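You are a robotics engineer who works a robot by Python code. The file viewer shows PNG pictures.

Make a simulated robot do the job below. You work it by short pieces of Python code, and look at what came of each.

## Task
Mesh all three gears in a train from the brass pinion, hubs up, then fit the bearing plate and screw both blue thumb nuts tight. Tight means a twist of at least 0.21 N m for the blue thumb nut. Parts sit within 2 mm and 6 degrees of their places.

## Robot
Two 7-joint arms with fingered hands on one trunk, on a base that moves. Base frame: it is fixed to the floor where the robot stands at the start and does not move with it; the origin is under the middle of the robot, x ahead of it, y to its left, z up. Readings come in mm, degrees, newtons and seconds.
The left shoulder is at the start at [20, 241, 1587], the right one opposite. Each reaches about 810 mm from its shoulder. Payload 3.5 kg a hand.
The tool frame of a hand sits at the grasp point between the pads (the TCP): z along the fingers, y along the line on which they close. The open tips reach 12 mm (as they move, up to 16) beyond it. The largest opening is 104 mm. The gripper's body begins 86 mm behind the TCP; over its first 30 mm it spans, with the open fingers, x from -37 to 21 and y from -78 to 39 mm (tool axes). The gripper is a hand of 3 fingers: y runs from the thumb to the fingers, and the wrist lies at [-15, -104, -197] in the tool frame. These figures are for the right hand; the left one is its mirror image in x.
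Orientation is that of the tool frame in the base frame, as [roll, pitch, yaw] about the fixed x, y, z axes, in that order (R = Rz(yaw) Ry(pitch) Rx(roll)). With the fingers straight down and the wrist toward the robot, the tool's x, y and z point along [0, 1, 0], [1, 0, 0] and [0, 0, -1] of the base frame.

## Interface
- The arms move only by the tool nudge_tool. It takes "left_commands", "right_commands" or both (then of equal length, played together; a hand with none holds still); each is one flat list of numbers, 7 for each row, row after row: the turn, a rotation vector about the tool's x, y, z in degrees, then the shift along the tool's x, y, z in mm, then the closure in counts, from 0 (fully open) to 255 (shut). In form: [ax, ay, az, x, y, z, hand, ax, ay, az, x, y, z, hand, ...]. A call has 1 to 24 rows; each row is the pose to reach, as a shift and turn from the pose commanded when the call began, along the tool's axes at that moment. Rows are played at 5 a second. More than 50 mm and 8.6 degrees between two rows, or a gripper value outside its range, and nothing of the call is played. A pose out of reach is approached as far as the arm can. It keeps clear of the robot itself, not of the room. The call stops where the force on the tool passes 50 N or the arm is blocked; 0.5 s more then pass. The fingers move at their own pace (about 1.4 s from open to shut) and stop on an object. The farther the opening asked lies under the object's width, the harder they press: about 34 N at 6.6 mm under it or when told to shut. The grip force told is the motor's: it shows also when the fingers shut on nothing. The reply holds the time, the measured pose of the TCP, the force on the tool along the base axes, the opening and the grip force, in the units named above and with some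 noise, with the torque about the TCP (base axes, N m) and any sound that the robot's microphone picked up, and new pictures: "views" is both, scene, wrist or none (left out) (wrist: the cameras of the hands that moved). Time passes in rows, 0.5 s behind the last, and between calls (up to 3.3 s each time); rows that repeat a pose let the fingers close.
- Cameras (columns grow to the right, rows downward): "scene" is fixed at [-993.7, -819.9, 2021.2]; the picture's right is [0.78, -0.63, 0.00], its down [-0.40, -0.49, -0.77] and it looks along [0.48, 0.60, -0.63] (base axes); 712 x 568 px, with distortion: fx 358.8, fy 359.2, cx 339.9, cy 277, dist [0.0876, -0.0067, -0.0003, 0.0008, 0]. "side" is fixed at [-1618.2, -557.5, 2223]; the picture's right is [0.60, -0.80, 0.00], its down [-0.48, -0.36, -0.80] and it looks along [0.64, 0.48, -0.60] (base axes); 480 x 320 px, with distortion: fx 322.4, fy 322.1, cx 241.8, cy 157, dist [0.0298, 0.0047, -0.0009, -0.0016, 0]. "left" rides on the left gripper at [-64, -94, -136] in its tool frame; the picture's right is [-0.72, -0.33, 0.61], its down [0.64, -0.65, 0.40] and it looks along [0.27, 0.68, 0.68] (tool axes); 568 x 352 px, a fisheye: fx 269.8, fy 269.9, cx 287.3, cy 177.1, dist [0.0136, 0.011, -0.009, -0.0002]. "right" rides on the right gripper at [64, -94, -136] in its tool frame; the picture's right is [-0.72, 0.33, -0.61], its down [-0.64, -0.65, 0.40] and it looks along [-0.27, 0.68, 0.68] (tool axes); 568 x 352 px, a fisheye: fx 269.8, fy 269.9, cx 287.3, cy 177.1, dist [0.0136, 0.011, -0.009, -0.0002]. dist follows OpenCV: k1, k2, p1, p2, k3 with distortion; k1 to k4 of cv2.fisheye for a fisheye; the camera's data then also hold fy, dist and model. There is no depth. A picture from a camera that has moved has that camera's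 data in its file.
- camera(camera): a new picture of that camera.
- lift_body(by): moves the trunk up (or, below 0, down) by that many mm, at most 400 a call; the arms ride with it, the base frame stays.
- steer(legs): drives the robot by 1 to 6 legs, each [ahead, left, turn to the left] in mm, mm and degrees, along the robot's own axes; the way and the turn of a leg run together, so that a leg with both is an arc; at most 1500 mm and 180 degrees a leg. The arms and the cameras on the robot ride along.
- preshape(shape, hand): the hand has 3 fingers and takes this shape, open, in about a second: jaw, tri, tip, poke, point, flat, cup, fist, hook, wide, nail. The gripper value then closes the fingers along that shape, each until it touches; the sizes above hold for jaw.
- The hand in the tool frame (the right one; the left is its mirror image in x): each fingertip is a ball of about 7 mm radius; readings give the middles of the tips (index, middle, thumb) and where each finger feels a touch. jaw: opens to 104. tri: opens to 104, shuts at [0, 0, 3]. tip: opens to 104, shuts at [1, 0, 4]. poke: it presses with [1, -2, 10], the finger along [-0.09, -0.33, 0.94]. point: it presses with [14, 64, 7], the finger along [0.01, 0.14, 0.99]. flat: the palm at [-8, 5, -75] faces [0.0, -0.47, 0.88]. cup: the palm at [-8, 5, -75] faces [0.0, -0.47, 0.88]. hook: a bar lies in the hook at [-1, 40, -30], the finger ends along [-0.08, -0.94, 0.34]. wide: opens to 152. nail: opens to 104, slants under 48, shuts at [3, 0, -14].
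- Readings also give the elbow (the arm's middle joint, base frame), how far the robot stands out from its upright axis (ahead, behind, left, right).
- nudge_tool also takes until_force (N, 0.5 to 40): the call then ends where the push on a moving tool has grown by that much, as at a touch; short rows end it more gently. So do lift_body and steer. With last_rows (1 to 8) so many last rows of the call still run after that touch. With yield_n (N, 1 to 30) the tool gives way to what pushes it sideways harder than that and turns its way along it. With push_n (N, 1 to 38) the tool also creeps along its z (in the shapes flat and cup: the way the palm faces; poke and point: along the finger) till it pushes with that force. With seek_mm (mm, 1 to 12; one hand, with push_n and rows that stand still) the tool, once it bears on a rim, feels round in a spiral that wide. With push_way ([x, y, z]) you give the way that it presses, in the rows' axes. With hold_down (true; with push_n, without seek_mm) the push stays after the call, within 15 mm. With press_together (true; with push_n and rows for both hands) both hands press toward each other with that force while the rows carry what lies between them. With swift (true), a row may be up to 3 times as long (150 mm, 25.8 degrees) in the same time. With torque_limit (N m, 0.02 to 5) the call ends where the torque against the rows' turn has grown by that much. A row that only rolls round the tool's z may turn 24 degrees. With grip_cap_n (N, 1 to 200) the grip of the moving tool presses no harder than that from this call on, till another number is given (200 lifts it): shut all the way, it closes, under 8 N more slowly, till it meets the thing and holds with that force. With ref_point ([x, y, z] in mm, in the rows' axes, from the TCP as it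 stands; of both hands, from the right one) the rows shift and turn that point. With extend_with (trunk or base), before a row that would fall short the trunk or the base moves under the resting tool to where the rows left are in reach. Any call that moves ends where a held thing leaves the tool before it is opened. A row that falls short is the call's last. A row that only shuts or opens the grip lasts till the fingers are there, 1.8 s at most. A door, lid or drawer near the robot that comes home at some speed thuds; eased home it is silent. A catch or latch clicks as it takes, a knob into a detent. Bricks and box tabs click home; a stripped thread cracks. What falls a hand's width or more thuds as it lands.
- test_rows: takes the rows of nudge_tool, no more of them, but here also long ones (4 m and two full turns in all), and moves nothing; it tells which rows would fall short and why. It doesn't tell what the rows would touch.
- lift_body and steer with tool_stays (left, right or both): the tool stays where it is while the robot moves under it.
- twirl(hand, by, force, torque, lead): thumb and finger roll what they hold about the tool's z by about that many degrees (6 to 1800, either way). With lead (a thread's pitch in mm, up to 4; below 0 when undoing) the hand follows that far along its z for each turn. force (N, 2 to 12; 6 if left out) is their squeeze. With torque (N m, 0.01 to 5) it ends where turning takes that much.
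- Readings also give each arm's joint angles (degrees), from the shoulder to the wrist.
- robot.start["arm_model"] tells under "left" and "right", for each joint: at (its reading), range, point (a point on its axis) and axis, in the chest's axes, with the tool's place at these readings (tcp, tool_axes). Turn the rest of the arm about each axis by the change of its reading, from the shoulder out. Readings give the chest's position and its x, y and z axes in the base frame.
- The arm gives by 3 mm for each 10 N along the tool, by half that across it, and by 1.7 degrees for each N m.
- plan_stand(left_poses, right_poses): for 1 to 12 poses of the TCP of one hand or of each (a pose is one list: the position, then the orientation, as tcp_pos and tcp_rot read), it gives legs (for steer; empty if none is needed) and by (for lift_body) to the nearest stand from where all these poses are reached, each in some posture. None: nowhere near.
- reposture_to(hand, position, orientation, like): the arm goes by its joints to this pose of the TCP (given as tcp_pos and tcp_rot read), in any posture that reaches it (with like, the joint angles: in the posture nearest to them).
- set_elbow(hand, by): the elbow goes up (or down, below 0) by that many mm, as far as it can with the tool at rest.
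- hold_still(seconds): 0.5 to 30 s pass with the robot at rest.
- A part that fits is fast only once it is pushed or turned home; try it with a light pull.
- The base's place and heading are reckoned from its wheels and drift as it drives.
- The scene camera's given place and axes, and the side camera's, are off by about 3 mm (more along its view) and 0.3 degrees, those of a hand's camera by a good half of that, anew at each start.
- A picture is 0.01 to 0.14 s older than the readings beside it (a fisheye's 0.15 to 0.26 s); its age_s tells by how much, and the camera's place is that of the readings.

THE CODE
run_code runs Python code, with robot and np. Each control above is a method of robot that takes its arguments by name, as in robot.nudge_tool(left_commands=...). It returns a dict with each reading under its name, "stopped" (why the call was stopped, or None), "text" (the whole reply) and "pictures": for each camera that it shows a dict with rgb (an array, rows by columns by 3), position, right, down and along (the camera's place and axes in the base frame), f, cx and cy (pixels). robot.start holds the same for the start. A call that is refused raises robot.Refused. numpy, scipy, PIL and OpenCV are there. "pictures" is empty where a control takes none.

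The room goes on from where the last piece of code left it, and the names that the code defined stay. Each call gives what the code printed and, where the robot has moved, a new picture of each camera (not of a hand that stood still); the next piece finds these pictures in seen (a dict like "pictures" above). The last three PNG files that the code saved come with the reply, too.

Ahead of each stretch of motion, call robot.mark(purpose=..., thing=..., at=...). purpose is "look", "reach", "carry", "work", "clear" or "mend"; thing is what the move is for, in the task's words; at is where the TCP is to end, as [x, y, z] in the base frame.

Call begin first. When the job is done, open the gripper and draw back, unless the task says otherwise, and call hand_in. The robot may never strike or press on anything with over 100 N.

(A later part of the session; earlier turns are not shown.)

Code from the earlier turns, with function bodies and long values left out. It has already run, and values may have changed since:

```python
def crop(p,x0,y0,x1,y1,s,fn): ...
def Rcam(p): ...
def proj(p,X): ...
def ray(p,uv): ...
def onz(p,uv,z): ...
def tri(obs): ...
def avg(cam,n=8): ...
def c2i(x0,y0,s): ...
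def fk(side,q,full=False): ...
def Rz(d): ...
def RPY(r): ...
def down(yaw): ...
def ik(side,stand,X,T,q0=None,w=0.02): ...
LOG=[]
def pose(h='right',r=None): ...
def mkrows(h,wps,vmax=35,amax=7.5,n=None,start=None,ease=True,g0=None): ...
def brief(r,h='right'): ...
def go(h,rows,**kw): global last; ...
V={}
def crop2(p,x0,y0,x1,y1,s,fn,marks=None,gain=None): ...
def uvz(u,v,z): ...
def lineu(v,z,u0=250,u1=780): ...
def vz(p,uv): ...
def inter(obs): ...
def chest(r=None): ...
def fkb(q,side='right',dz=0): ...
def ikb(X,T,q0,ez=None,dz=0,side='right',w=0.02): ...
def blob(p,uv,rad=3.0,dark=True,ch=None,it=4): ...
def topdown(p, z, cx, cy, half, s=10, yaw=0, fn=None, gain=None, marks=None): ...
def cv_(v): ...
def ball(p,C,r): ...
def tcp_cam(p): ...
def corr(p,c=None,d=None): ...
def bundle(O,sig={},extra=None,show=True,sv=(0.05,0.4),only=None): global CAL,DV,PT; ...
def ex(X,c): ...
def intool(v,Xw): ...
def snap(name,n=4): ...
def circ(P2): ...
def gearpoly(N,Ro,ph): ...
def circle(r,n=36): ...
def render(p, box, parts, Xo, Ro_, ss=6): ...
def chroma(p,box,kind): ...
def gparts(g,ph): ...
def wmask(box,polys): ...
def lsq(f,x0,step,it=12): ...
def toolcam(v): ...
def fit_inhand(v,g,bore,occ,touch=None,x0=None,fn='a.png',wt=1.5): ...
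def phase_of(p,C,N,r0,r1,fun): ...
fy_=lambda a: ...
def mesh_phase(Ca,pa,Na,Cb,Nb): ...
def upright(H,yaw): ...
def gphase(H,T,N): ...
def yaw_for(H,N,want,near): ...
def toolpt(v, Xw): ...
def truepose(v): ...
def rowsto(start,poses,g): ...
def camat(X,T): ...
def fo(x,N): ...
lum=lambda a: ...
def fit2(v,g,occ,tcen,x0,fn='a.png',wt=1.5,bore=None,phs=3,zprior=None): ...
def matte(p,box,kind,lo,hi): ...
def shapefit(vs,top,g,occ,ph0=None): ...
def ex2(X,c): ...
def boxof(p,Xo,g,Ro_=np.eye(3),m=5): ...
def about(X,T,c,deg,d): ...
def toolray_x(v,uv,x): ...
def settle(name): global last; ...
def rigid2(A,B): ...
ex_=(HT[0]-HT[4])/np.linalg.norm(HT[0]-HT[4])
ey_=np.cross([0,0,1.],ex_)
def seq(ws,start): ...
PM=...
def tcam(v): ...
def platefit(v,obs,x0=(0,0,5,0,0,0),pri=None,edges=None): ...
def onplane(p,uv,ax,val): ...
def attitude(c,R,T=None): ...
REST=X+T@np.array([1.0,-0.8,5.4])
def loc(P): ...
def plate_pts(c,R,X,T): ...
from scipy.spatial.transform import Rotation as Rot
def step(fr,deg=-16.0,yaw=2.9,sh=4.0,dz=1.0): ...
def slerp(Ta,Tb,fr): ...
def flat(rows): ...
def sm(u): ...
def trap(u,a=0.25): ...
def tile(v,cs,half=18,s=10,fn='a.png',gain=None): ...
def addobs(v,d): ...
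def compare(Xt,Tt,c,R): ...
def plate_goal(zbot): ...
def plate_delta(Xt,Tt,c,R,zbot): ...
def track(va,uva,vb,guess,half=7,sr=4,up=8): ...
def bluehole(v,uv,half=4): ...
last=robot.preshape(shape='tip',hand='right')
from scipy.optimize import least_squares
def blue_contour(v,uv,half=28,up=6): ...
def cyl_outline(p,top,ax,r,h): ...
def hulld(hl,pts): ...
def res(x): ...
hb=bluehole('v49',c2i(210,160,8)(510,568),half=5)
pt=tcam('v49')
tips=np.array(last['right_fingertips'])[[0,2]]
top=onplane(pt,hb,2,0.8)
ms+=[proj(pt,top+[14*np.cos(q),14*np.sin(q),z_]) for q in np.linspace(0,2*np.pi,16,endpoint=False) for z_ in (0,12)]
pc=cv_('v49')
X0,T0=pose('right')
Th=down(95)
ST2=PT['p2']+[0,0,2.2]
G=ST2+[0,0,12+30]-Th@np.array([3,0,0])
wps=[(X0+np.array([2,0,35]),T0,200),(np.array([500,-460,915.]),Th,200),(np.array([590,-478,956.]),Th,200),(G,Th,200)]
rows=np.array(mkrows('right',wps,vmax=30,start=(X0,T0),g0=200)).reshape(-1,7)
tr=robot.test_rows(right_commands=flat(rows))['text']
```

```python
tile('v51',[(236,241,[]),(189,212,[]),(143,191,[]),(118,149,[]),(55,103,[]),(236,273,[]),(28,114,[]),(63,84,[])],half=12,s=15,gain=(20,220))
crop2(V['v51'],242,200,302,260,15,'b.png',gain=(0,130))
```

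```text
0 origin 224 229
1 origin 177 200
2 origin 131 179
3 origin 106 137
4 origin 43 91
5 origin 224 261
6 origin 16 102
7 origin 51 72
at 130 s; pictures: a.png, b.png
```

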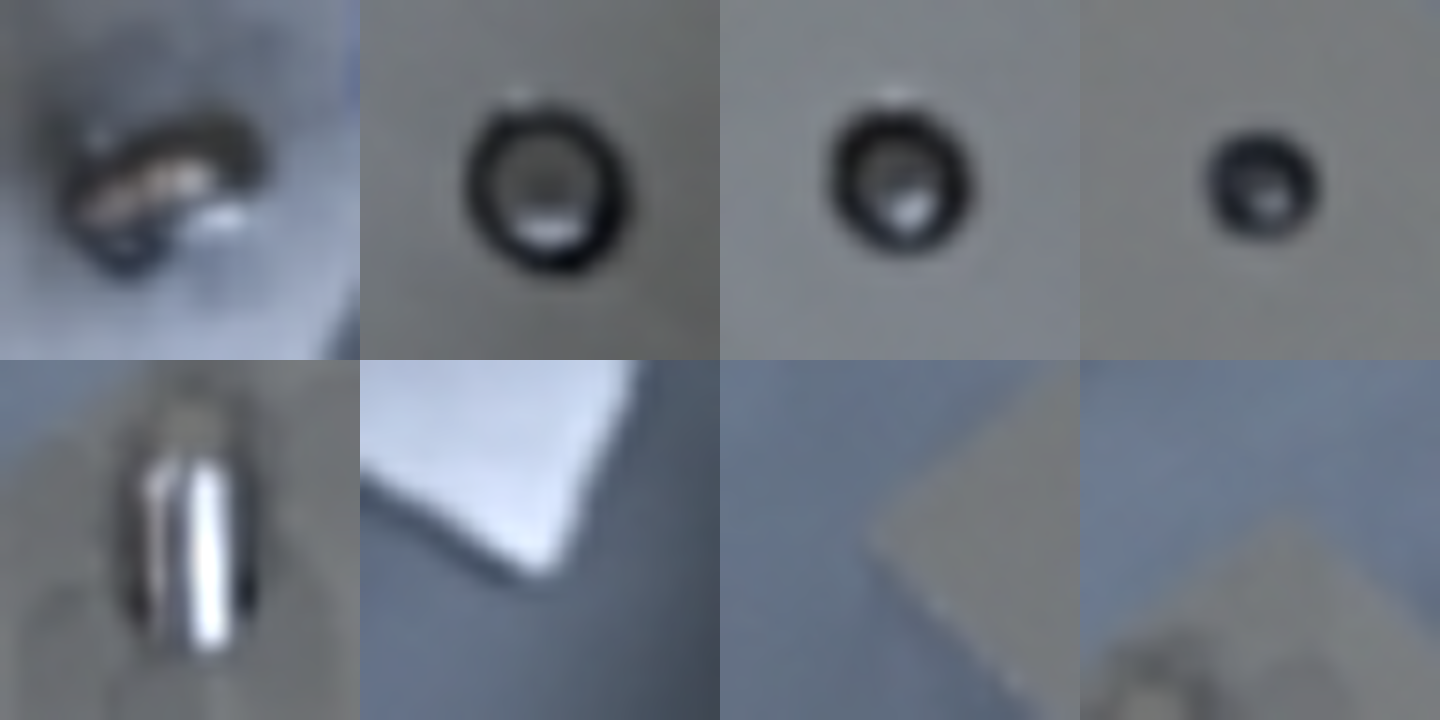

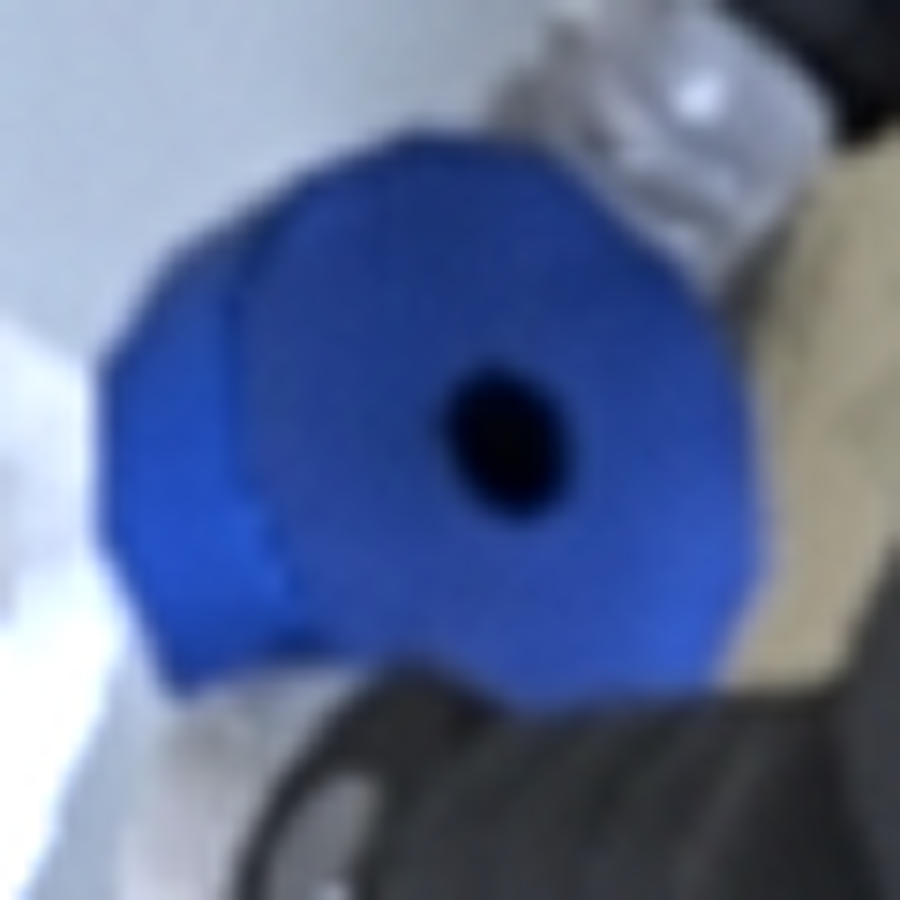

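```python
def tl(o,i,x,y,s=15,w=360): return c2i(o[0],o[1],s)(x-(i%4)*w,y-(i//4)*w)
obs={'h1':tl((224,229),0,122,220),'h2':tl((177,200),1,549,190),'h3':tl((131,179),2,900,180),'h4':tl((106,137),3,1262,186),'h5':tl((43,91),4,190,597),'cmm':tl((224,261),5,548,584),'cpm':tl((16,102),6,866,535),'cpp':tl((51,72),7,1290,512)}
c,R=platefit('v51',obs,(93,-6,55,0,0,-4))
Xc,Tc=tcp_cam(V['v51'])
print('plate world',Xc+Tc@c,Rot.from_matrix(Tc@R).as_euler('xyz',degrees=True))
pt=tcam('v51')
tipuv=tl((224,229),0,226,166)
base=c+R@np.array([-90.6,0,0]); print('stud base in tool',base)
for hh in (11,12,13,14):
    print(hh,'tip by ray',np.round(onplane(pt,tipuv,2,base[2]-hh),2),'axis',np.round(base-R[:,2]*hh,2))
hb=bluehole('v51',c2i(242,200,15)(508,445),half=5); print(hb,bluehole('v50',hb,half=5))
for z_ in (-1,0,1): print(z_,np.round(onplane(pt,hb,2,z_),2))
top=onplane(pt,hb,2,0)
ms=[proj(pt,top+[14*np.cos(q),14*np.sin(q),z_]) for q in np.linspace(0,2*np.pi,24,endpoint=False) for z_ in (0,12)]
crop2(V['v51'],242,200,302,260,15,'b.png',gain=(0,130),marks=ms)
obs51=dict(obs); c51,R51=c,R
```

```text
v51 plate in tool [95.1  -4.85 54.94  0.29 -0.44 -3.92] sd [0.15 0.17 0.32 0.72 0.27 0.13] res px [ 0.2 -0.4 -0.2  0.2  0.1  0.1 -0.2 -0.   0.3 -0.1 -0.1  0.  -0.4  0.
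  0.2  0. ]
plate world [ 637.26452319 -397.4588552   899.13788268] [-179.53682888    0.62714434   98.84241106]
stud base in tool [ 4.71345796  1.35038853 54.26114816]
11 tip by ray [ 4.83  1.63 43.26] axis [ 4.8   1.4  43.26]
12 tip by ray [ 5.16  1.11 42.26] axis [ 4.81  1.41 42.26]
13 tip by ray [ 5.48  0.58 41.26] axis [ 4.82  1.41 41.26]
14 tip by ray [ 5.81  0.06 40.26] axis [ 4.82  1.42 40.26]
[275.20397223 228.97207136] [275.62036055 229.82767762]
-1 [ 0.96  0.52 -1.  ]
0 [0.5 1.2 0. ]
1 [0.04 1.89 1.  ]
at 130 s; pictures: b.png
```

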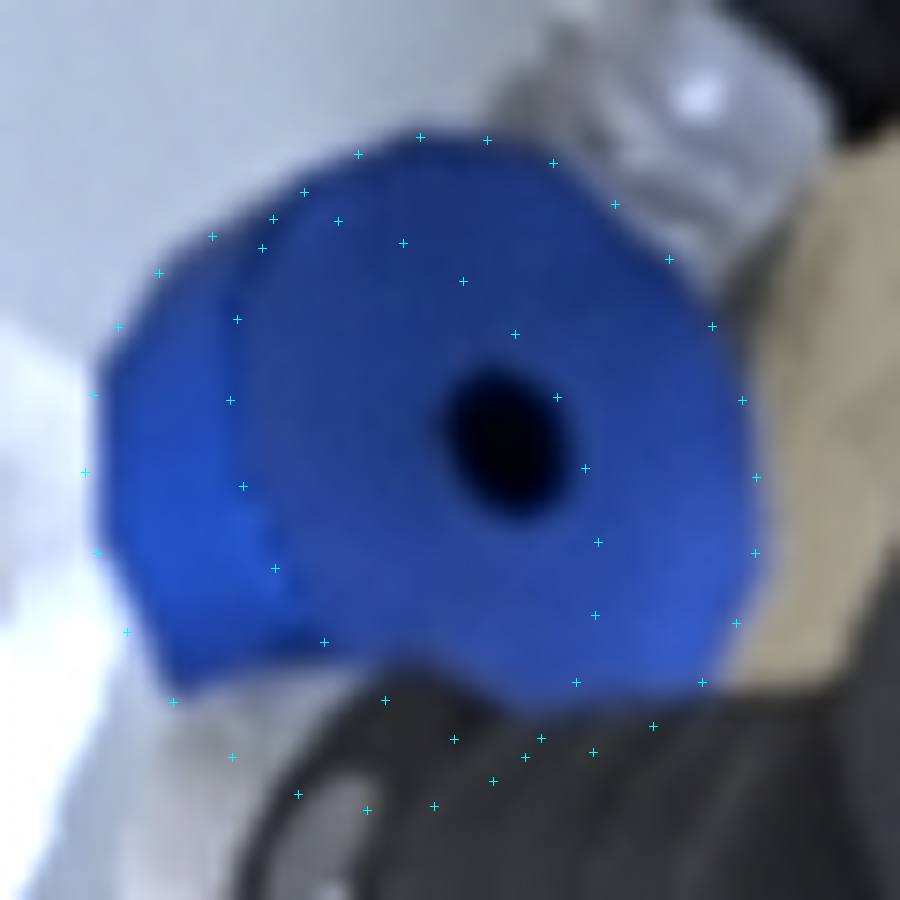

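```python
t1=tl((43,91),4,193,420); b1=c+R@np.array([90.6,0,0])
print([ (hh,np.round(proj(pt,b1-R[:,2]*hh).ravel()-t1,1).tolist()) for hh in (11,12,13,14)])
nut=np.array([0.5,0.9,11.7]); tip=np.array([4.9,1.4,42.6])
d=tip-nut-np.array([0,0,1.8])
X0,T0=pose('right')
rows=[[0,0,0,d[0]*a,d[1]*a,d[2]*b,200] for a,b in [(0.35,0.12),(0.8,0.4),(1,0.7),(1,0.9),(1,0.98),(1,1)]]
robot.mark(purpose='carry',thing='blue thumb nut',at=[float(v) for v in X0+T0@d])
r=go('right',flat(rows))
settle('v52')
crop2(V['v52'],130,100,350,310,6,'a.png',gain=(0,190))
```

```text
[(11, [-0.4, 2.6]), (12, [-0.5, 1.8]), (13, [-0.5, 0.9]), (14, [-0.5, 0.0])]
stopped: None | t 132.1
  tcp_pos [650.7, -486.8, 926.5];  tcp_rot [-179.9, 0.3, 94.9];  contact_force [0.3, 0.2, 1.1];  moment [0.02, 0.01, -0.04];  opening 23.8;  finger_force 6.6;  fingertips [[-0.3, 18.7, 3.7], [-8.7, -3.8, -56.3], [0.1, -19.7, 3.2]];  joint angles [-27.0, 40.8, 47.2, 94.3, 56.0, -60.4, -11.4];  elbow [271.6, -466.1, 1113.1];
  > right_touch: [[-0.4, 12.8, 4.5], -, [1.0, -14.0, 2.9]]
  > right joints allow a turn about the tool's z of: [190.0, -100.0]
stopped: None | t 132.6
  tcp_pos [650.6, -486.9, 926.5];  tcp_rot [-179.9, 0.3, 94.9];  contact_force [-0.2, -0.3, 0.1];  moment [0.04, -0.01, 0.04];  opening 22.7;  finger_force 5.6;  fingertips [[1.8, 18.3, 3.7], [-7.8, -1.0, -58.2], [0.3, -19.0, 2.2]];  joint angles [-27.0, 40.8, 47.2, 94.3, 56.0, -60.4, -11.4];  elbow [271.6, -466.1, 1113.1];
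  > left_mean force: [-0.09, 0.03, 0.07]
  > right_mean force: [-0.23, 0.12, 0.65]
  > right_touch: [[-0.6, 12.6, 4.6], -, [0.2, -12.8, 3.0]]
v52 tcp by camera [ 650.3 -488.3  925.2] [-179.9     0.32   94.81]
at 133 s; pictures: scene, right, side, a.png
```

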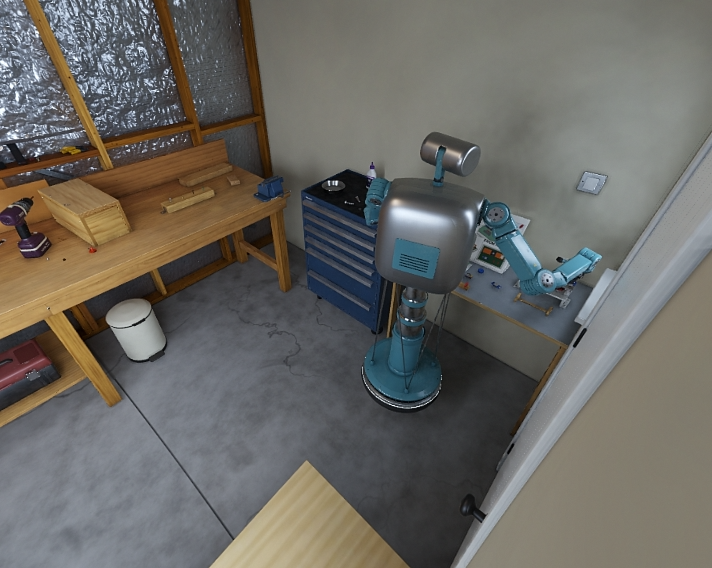

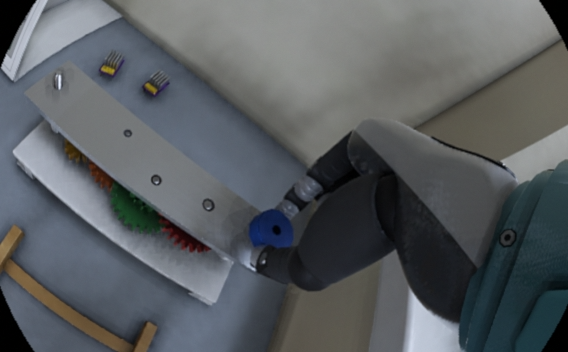

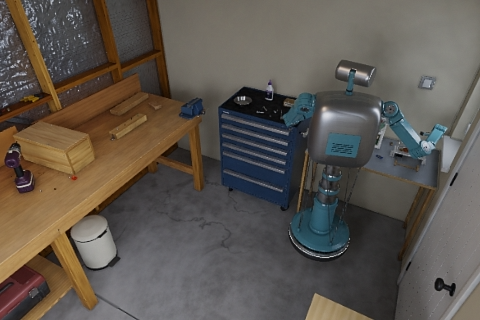

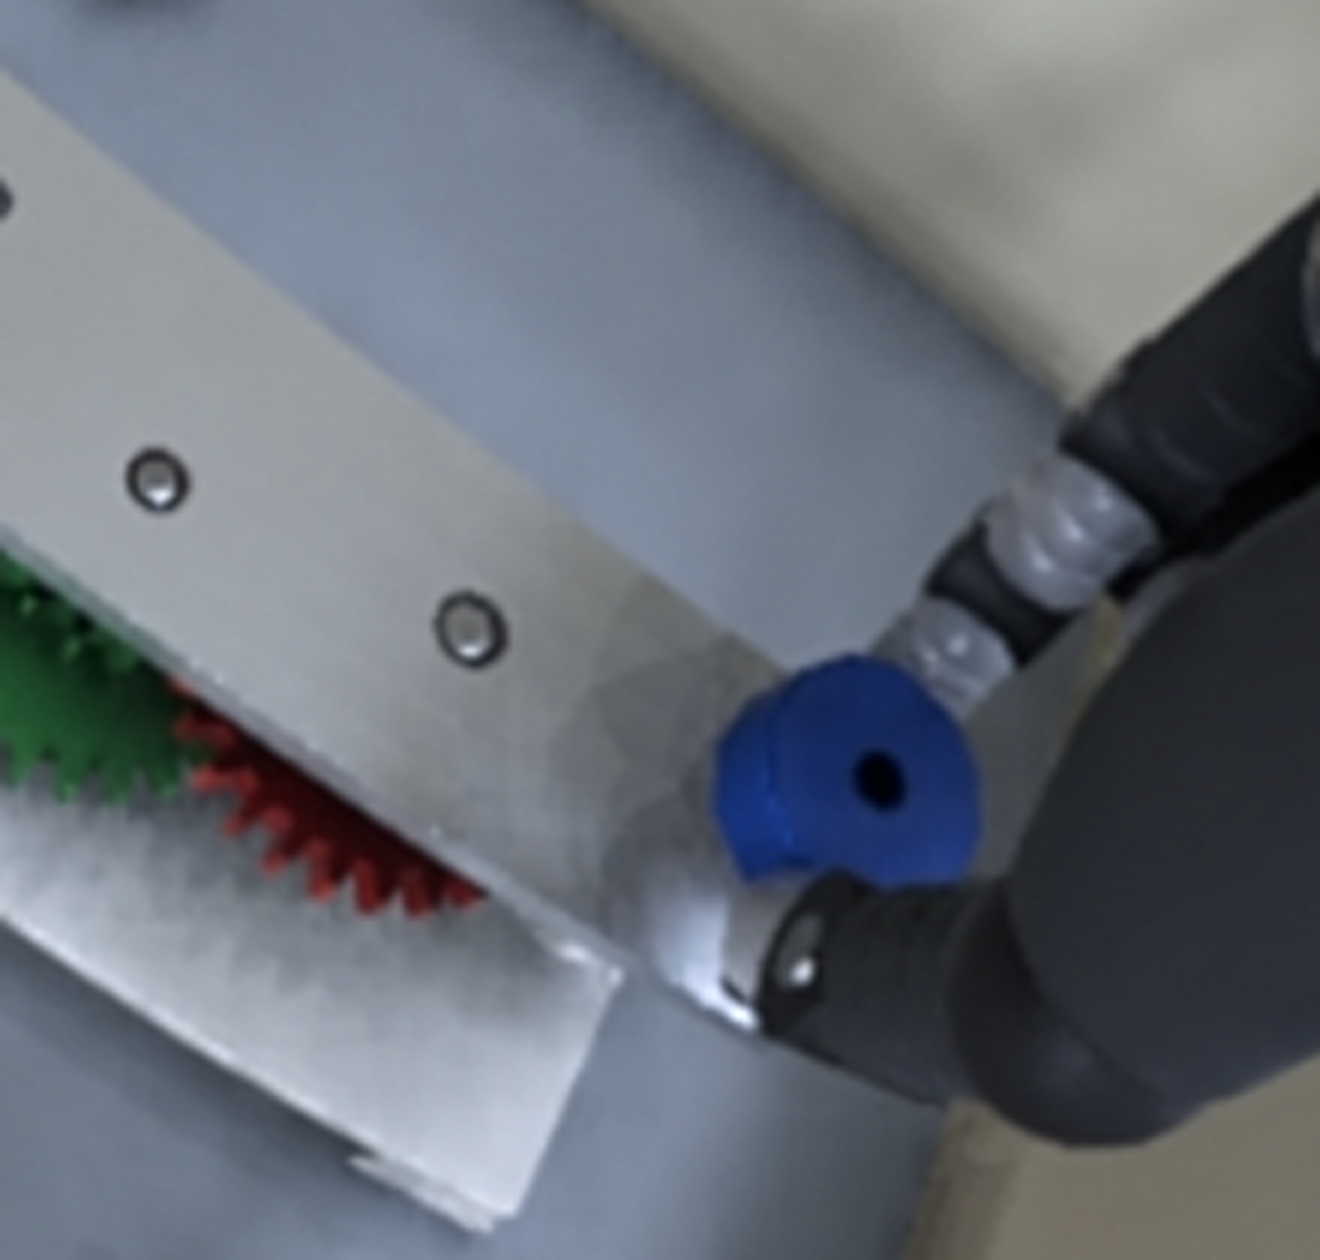

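```python
pt=tcam('v52')
def guess(k,dd): return proj(pt,c51-dd+R51@np.array([*PM[k],0])).ravel()
G_={k:guess(k,d) for k in ['h2','h3','h4','h5','cpm','cpp','cmm']}
tile('v52',[(G_[k][0],G_[k][1],[G_[k]]) for k in G_],half=12,s=15,gain=(20,220))
crop2(V['v52'],242,200,302,260,15,'b.png',gain=(0,130))
```

```text
0 origin 195 192
1 origin 143 167
2 origin 115 121
3 origin 45 73
4 origin 11 80
5 origin 57 48
6 origin 248 263
at 133 s; pictures: a.png, b.png
```

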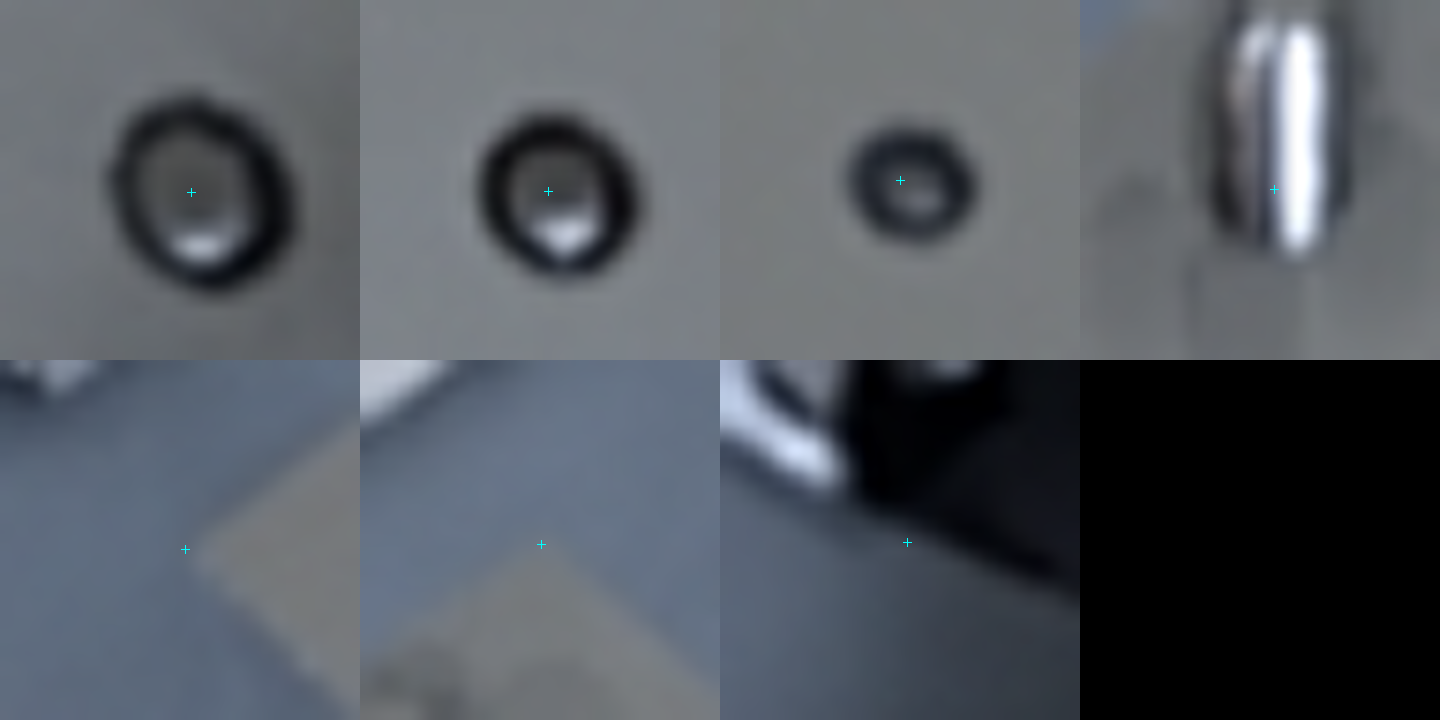

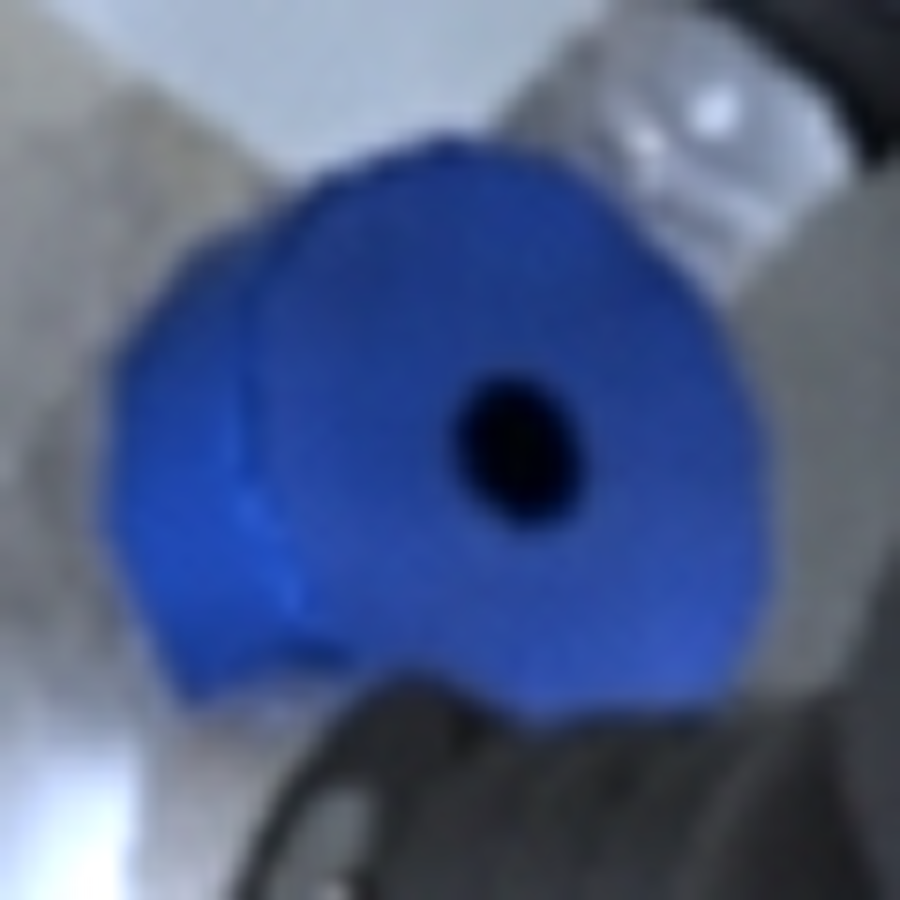

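```python
obs={'h2':tl((195,192),0,202,195),'h3':tl((143,167),1,558,196),'h4':tl((115,121),2,912,184),'h5':tl((45,73),3,1280,195),'cpm':tl((11,80),4,190,553),'cpp':tl((57,48),5,548,538)}
def plate_trans(v,obs,c0,R0):
    p=tcam(v)
    def res(x):
        Rr=Rot.from_rotvec(np.radians(x[3:])).as_matrix()@R0
        out=[]
        for k,uv in obs.items():
            # remove the model's residual seen in v51
            r51=np.array(obs51[k])-proj(tcam('v51'),c51+R51@np.array([*PM[k],0])).ravel()
            out.append((proj(p,x[:3]+Rr@np.array([*PM[k],0])).ravel()+r51-uv)/0.25)
        return np.r_[np.concatenate(out),x[3:]/0.15]
    s=least_squares(res,[*c0,0,0,0]); print('fit',np.round(s.x,2),'rms',np.std(s.fun).round(2))
    return s.x[:3],Rot.from_rotvec(np.radians(s.x[3:])).as_matrix()@R0
c,R=plate_trans('v52',obs,c51-d,R51)
base=c+R@np.array([-90.6,0,0]); print('stud base in tool',base,'tip13',base-R[:,2]*13)
hb=c2i(242,200,15)(518,452)
for z_ in (-1,-0.3,0.5): print(z_,np.round(onplane(pt,hb,2,z_),2))
```

```text
fit [ 9.014e+01 -5.380e+00  2.560e+01 -7.000e-02  7.000e-02  3.000e-02] rms 0.79
stud base in tool [-0.24890317  0.77458525 25.02718597] tip13 [-0.16392722  0.82141814 12.02754806]
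-1 [ 0.2   0.51 -1.  ]
-0.3 [-0.13  0.99 -0.3 ]
0.5 [-0.5   1.54  0.5 ]
at 133 s; pictures: none, as the robot has not moved
```

```python
X0,T0=pose('right')
rows=[[0,0,0,0,0,z_,200] for z_ in (0.8,1.6,2.4,3.2,4,4.8,5.6)]
robot.mark(purpose='work',thing='blue thumb nut',at=[float(v) for v in X0+T0@np.array([0,0,3])])
r=go('right',flat(rows),until_force=3.5)
print([l for l in r['text'].split('\n') if not l.startswith(('left_','right_','trunk','robot','stands','chest','time'))])
snap('v53')
crop2(V['v53'],190,160,330,300,7,'a.png',gain=(0,190))
```

```text
stopped: stopped in row 6 (right hand): the force on the tool changed by as much as was asked; the commanded pose now lies on the row's line, as far along as the tool got | t 134.3
  tcp_pos [650.8, -486.8, 926.1];  tcp_rot [-179.9, 0.3, 94.9];  contact_force [-0.6, -0.8, 2.2];  moment [0.03, -0.05, 0.0];  opening 21.4;  finger_force 7.7;  fingertips [[1.8, 18.3, 3.7], [-7.7, -2.1, -58.9], [0.3, -19.0, 2.2]];  joint angles [-26.9, 40.8, 47.1, 94.2, 56.0, -60.3, -11.4];  elbow [271.6, -466.1, 1113.1];
  > right_touch: [[-0.4, 12.2, 4.5], -, [-0.7, -14.7, 3.6]]
  > right joints allow a turn about the tool's z of: [190.0, -100.0]
  > stopped in row 6 (right hand): the force on the tool changed by as much as was asked; the commanded pose now lies on the row's line, as far along as the tool got
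["right joints allow a turn about the tool's z of: [190.0, -100.0]", "stopped in row 6 (right hand): the force on the tool changed by as much as was asked; the commanded pose now lies on the row's line, as far along as the tool got"]
v53 tcp by camera [ 650.5 -488.3  924.8] [-179.91    0.34   94.8 ]
at 134 s; pictures: scene, side, a.png
```

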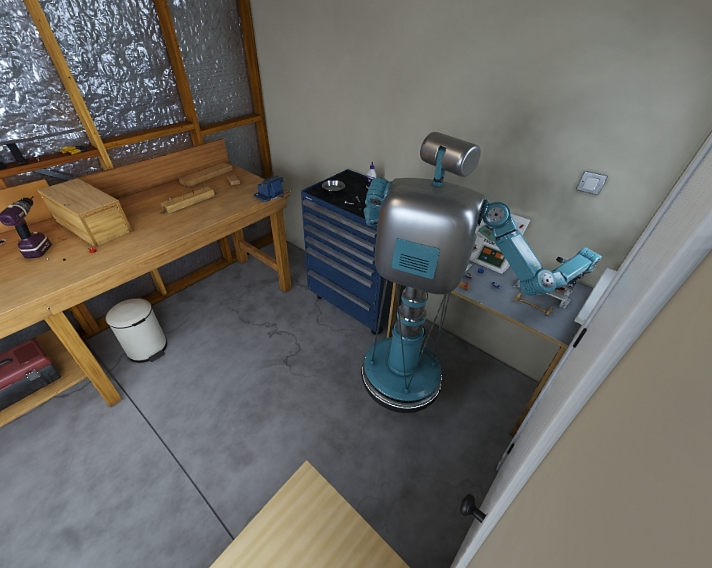

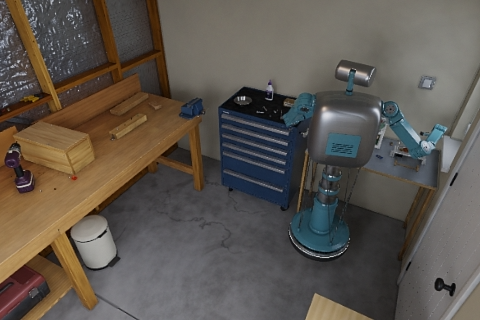

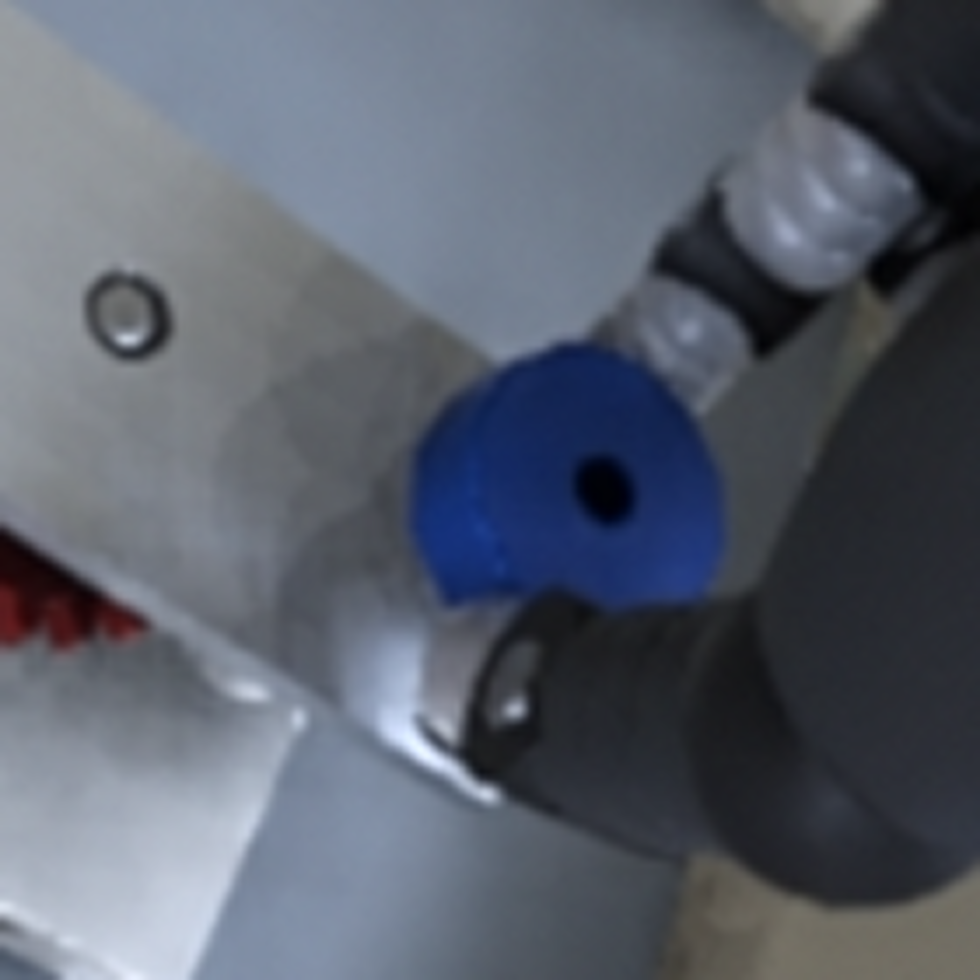

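```python
X0,T0=pose('right')
rows=[[0,0,a,0,0,0,200] for a in (5,16,31,47,62,75,84,88)]
tr=robot.test_rows(right_commands=flat(rows))['text']; print(tr)
robot.mark(purpose='work',thing='blue thumb nut',at=[float(v) for v in X0])
r=go('right',flat(rows),push_n=3,torque_limit=0.16)
def extra(r): print([l for l in r['text'].split('\n') if not l.startswith(('left_','right_','trunk','robot','stands','chest','time'))])
extra(r)
snap('v54')
crop2(V['v54'],170,140,340,320,6,'a.png',gain=(0,190))
```

```text
every row is in reach
right fingertips at the last pose, as now bent (base frame): [[654.0, -506.0, 920.0], [643.0, -487.0, 983.0], [649.0, -469.0, 921.0]]
stopped: None | t 136.4
  tcp_pos [650.0, -488.6, 919.1];  tcp_rot [179.9, 0.1, 6.4];  contact_force [-1.2, 2.8, -0.6];  moment [0.03, 0.01, -0.01];  opening 21.7;  finger_force 4.1;  fingertips [[0.6, 17.3, 3.9], [-9.3, -3.4, -55.1], [0.2, -20.1, 3.6]];  joint angles [5.1, 26.4, 34.7, 95.1, -15.0, -100.1, 68.7];  elbow [354.4, -353.3, 1043.7];
  > right_touch: [[-0.2, 13.3, 4.1], -, [0.0, -14.8, 2.7]]
  > right joints allow a turn about the tool's z of: [100.0, -180.0]
["right joints allow a turn about the tool's z of: [100.0, -180.0]"]
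v54 tcp by camera [ 653.7 -488.4  919.4] [1.7989e+02 4.0000e-02 6.5700e+00]
at 136 s; pictures: scene, right, side, a.png
```

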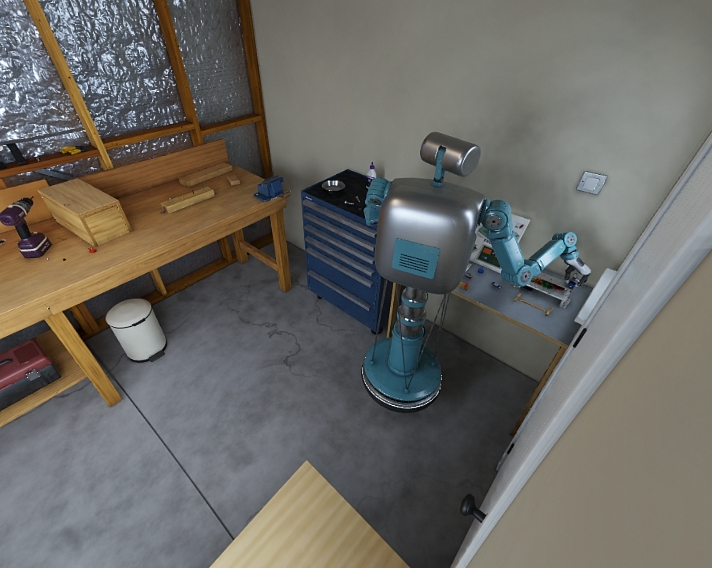

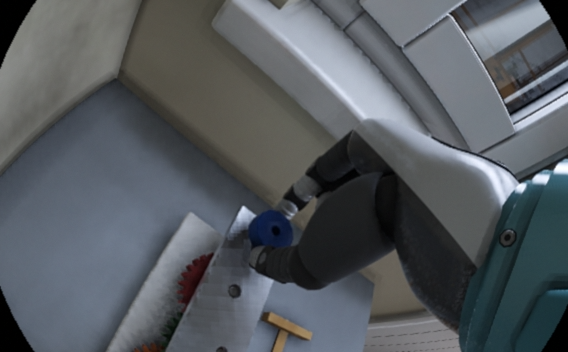

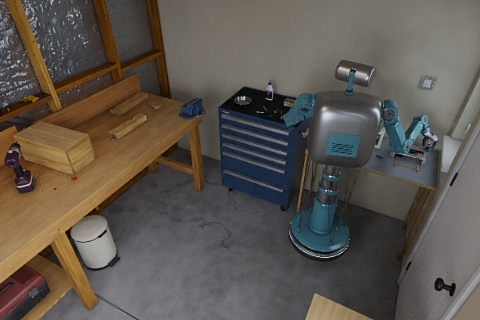

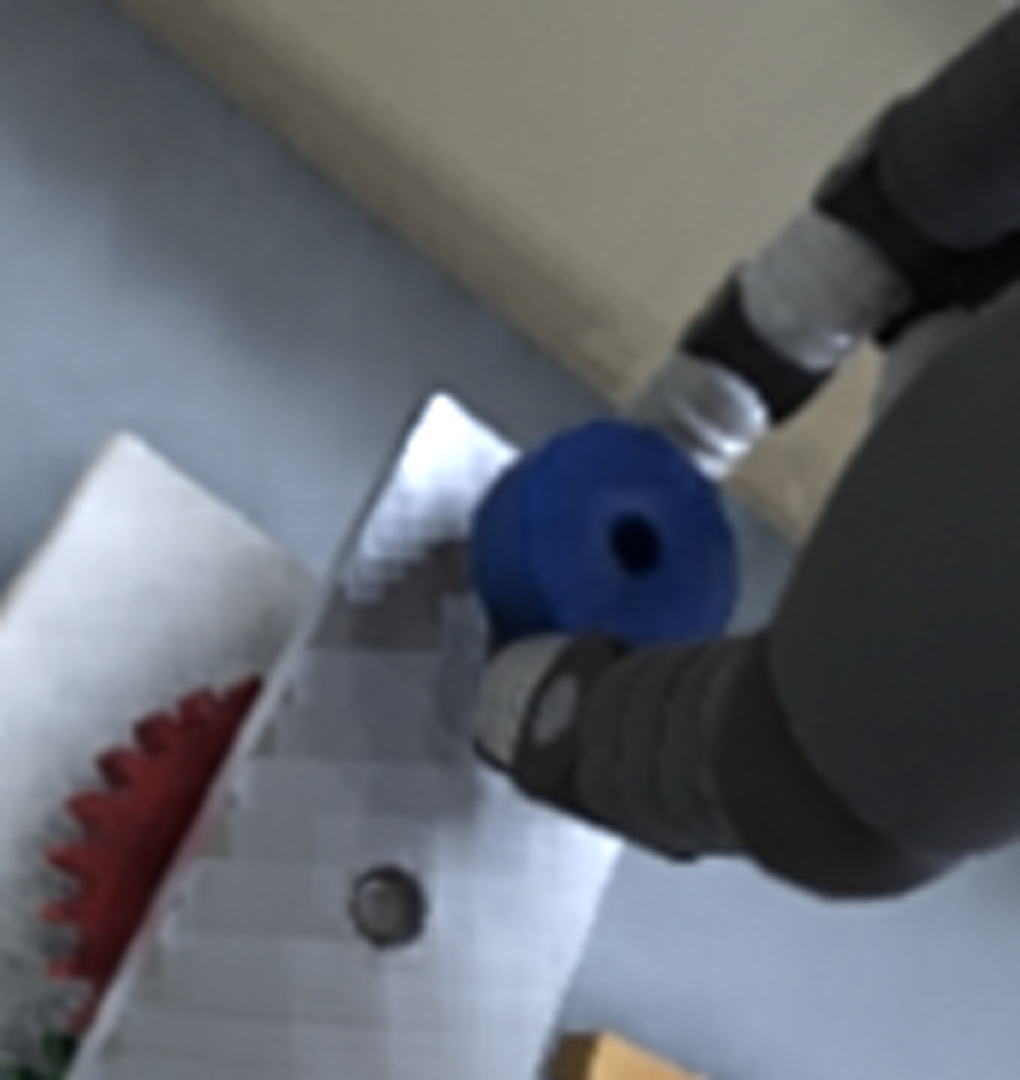

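```python
Xc51,Tc51=tcp_cam(V['v51']); PW=Xc51+Tc51@c51; RW=Tc51@R51
Xc,Tc=tcp_cam(V['v54']); pt=tcam('v54')
c0=Tc.T@(PW-Xc); R0=Tc.T@RW
G_={k:proj(pt,c0+R0@np.array([*PM[k],0])).ravel() for k in ['h2','h3','cmp']}
G_['cBR']=proj(cv_('v54'),PT['cBR']).ravel()
print(G_)
tile('v54',[(G_[k][0],G_[k][1],[G_[k]]) for k in G_],half=12,s=15,gain=(20,220))
print(c0+R0@np.array([-90.6,0,0]))
```

```text
{'h2': array([235.75407668, 294.22266159]), 'h3': array([222.76809495, 354.54741811]), 'cmp': array([243.56375781, 208.16766461]), 'cBR': array([191.75186748, 213.18476249])}
0 origin 224 282
1 origin 211 328
2 origin 232 196
3 origin 180 201
[-2.27680999 -1.69756126 19.30986174]
at 136 s; pictures: a.png
```

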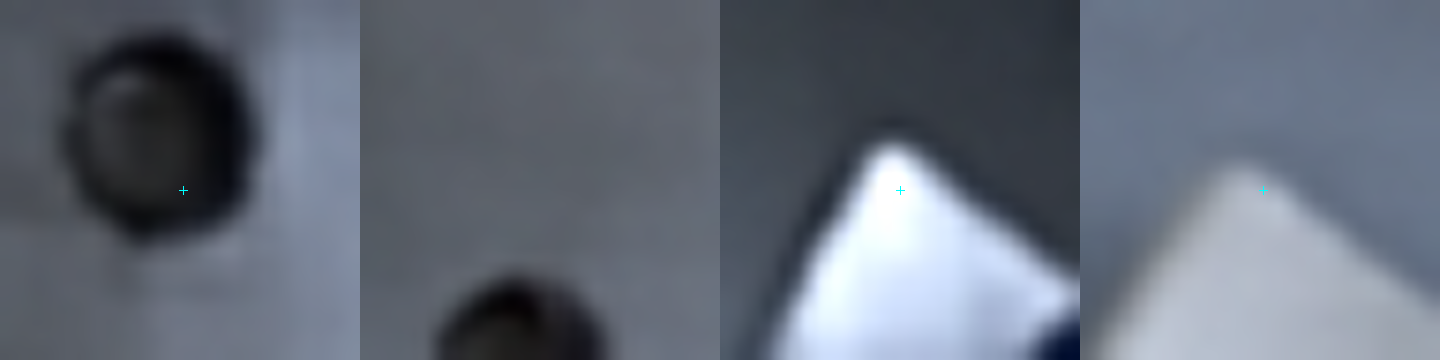

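```python
obs={'h2':tl((224,282),0,160,138),'cmp':tl((232,196),2,888,135)}
def trans_only(v,obs,c0,R0,zpri=None):
    p=tcam(v)
    def res(x):
        o=[(proj(p,x+R0@np.array([*PM[k],0])).ravel()-uv)/0.3 for k,uv in obs.items()]
        return np.r_[np.concatenate(o),(x-c0)/2.0]
    s=least_squares(res,c0); return s.x
c=trans_only('v54',obs,c0,R0); print('stud base in tool',c+R0@np.array([-90.6,0,0]))
print('nut top',onplane(pt,bluehole('v54',(276,230),half=5),2,-0.3))
X0,T0=pose('right')
rows=[[0,0,0,-0.2,-0.8,z_,200] for z_ in (0.8,1.6,2.4,3.2,4,4.8,5.6)]
robot.mark(purpose='work',thing='blue thumb nut',at=[float(v) for v in X0+T0@np.array([0,-0.8,2])])
r=go('right',flat(rows),until_force=3.5)
snap('v55')
crop2(V['v55'],170,140,340,320,6,'a.png',gain=(0,190))
```

```text
stud base in tool [-0.04983357 -0.48139587 18.42939254]
nut top [-0.11117043  0.08791406 -0.3       ]
stopped: stopped in row 7 (right hand): the force on the tool changed by as much as was asked; the commanded pose now lies on the row's line, as far along as the tool got | t 138.4
  tcp_pos [651.2, -488.3, 916.6];  tcp_rot [179.9, 0.1, 6.7];  contact_force [0.3, 0.0, 1.4];  moment [-0.04, 0.0, 0.05];  opening 22.0;  finger_force 7.7;  fingertips [[-0.5, 17.0, 3.9], [-9.3, -3.2, -57.6], [-0.2, -19.3, 3.0]];  joint angles [4.9, 26.1, 34.6, 95.2, -15.2, -99.8, 68.8];  elbow [353.9, -354.5, 1042.8];
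  > right_touch: [[-0.4, 13.3, 4.6], -, [0.3, -14.0, 2.6]]
  > right joints allow a turn about the tool's z of: [100.0, -180.0]
  > stopped in row 7 (right hand): the force on the tool changed by as much as was asked; the commanded pose now lies on the row's line, as far along as the tool got
v55 tcp by camera [ 651.9 -487.3  917.8] [1.7975e+02 8.0000e-02 6.6300e+00]
at 138 s; pictures: scene, side, a.png
```

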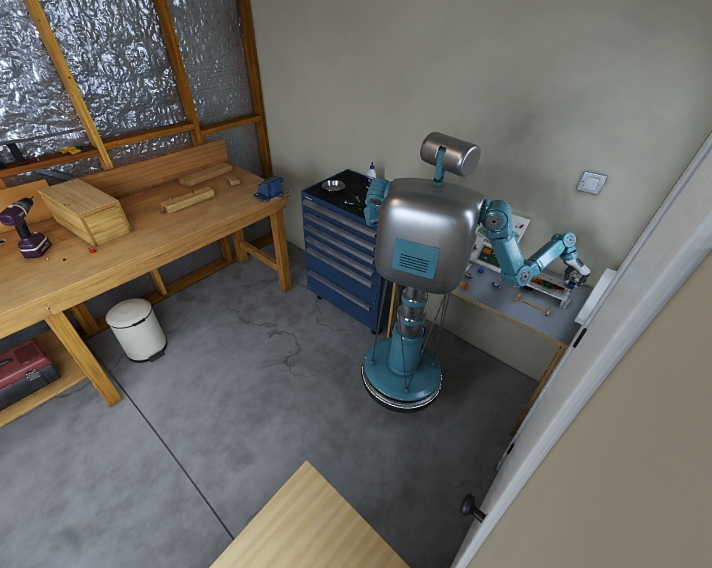

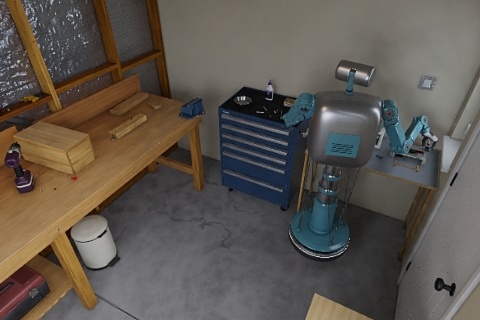

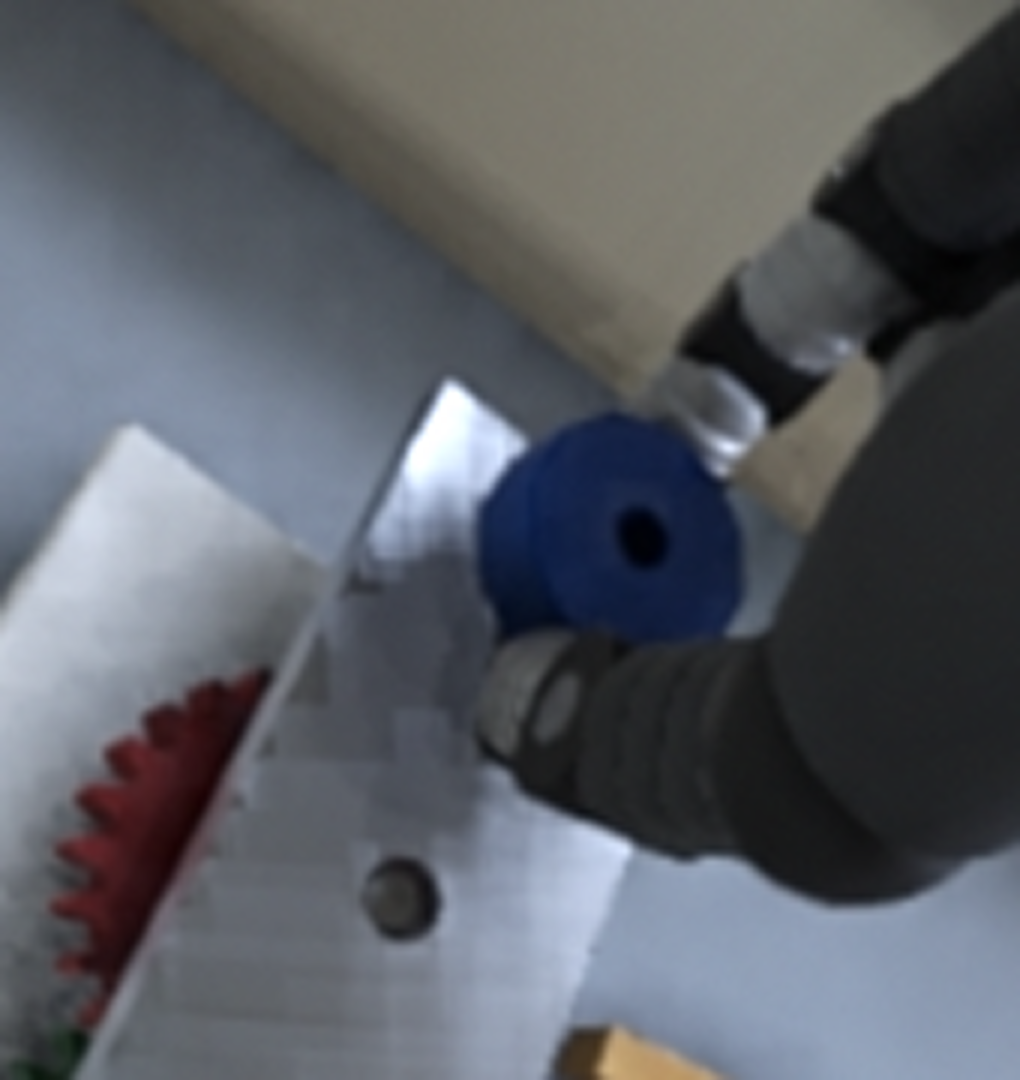

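```python
X0,T0=pose('right')
robot.mark(purpose='work',thing='blue thumb nut',at=[float(v) for v in X0+T0@np.array([0,0,2])])
last=robot.twirl(hand='right',by=900,force=6,torque=0.27,lead=0.6); LOG.append(last); brief(last,'right'); extra(last)
print([l for l in last['text'].split('\n') if 'right_' in l])
snap('v56')
crop2(V['v56'],170,140,340,320,6,'a.png',gain=(0,190))
```

```text
stopped: None | t 182.2
  tcp_pos [649.9, -488.0, 914.5];  tcp_rot [-180.0, 0.1, 6.7];  contact_force [-0.7, 0.5, 1.0];  moment [0.03, 0.0, -0.01];  opening 27.9;  finger_force 0.1;  fingertips [[6.4, 20.8, 4.1], [-8.6, -4.3, -50.1], [-6.4, -22.3, 3.2]];  joint angles [4.9, 26.0, 34.6, 94.8, -15.2, -99.4, 68.9];  elbow [354.7, -351.6, 1040.6];
  > fingers rolled: 902.0
  > strokes: 22
['fingers rolled: 902.0', 'strokes: 22']
['right_tcp_pos: [649.9, -488.0, 914.5]', 'right_tcp_rot: [-180.0, 0.1, 6.7]', 'right_contact_force: [-0.7, 0.5, 1.0]', 'right_moment: [0.03, 0.0, -0.01]', 'right_opening: 27.9', 'right_finger_force: 0.1', 'right_shape: tip', 'right_fingertips: [[6.4, 20.8, 4.1], [-8.6, -4.3, -50.1], [-6.4, -22.3, 3.2]]', 'right_joint angles: [4.9, 26.0, 34.6, 94.8, -15.2, -99.4, 68.9]', 'right_elbow: [354.7, -351.6, 1040.6]']
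v56 tcp by camera [ 653.4 -487.9  915.4] [ 1.7988e+02 -2.0000e-02  6.6100e+00]
at 182 s; pictures: scene, right, side, a.png
```

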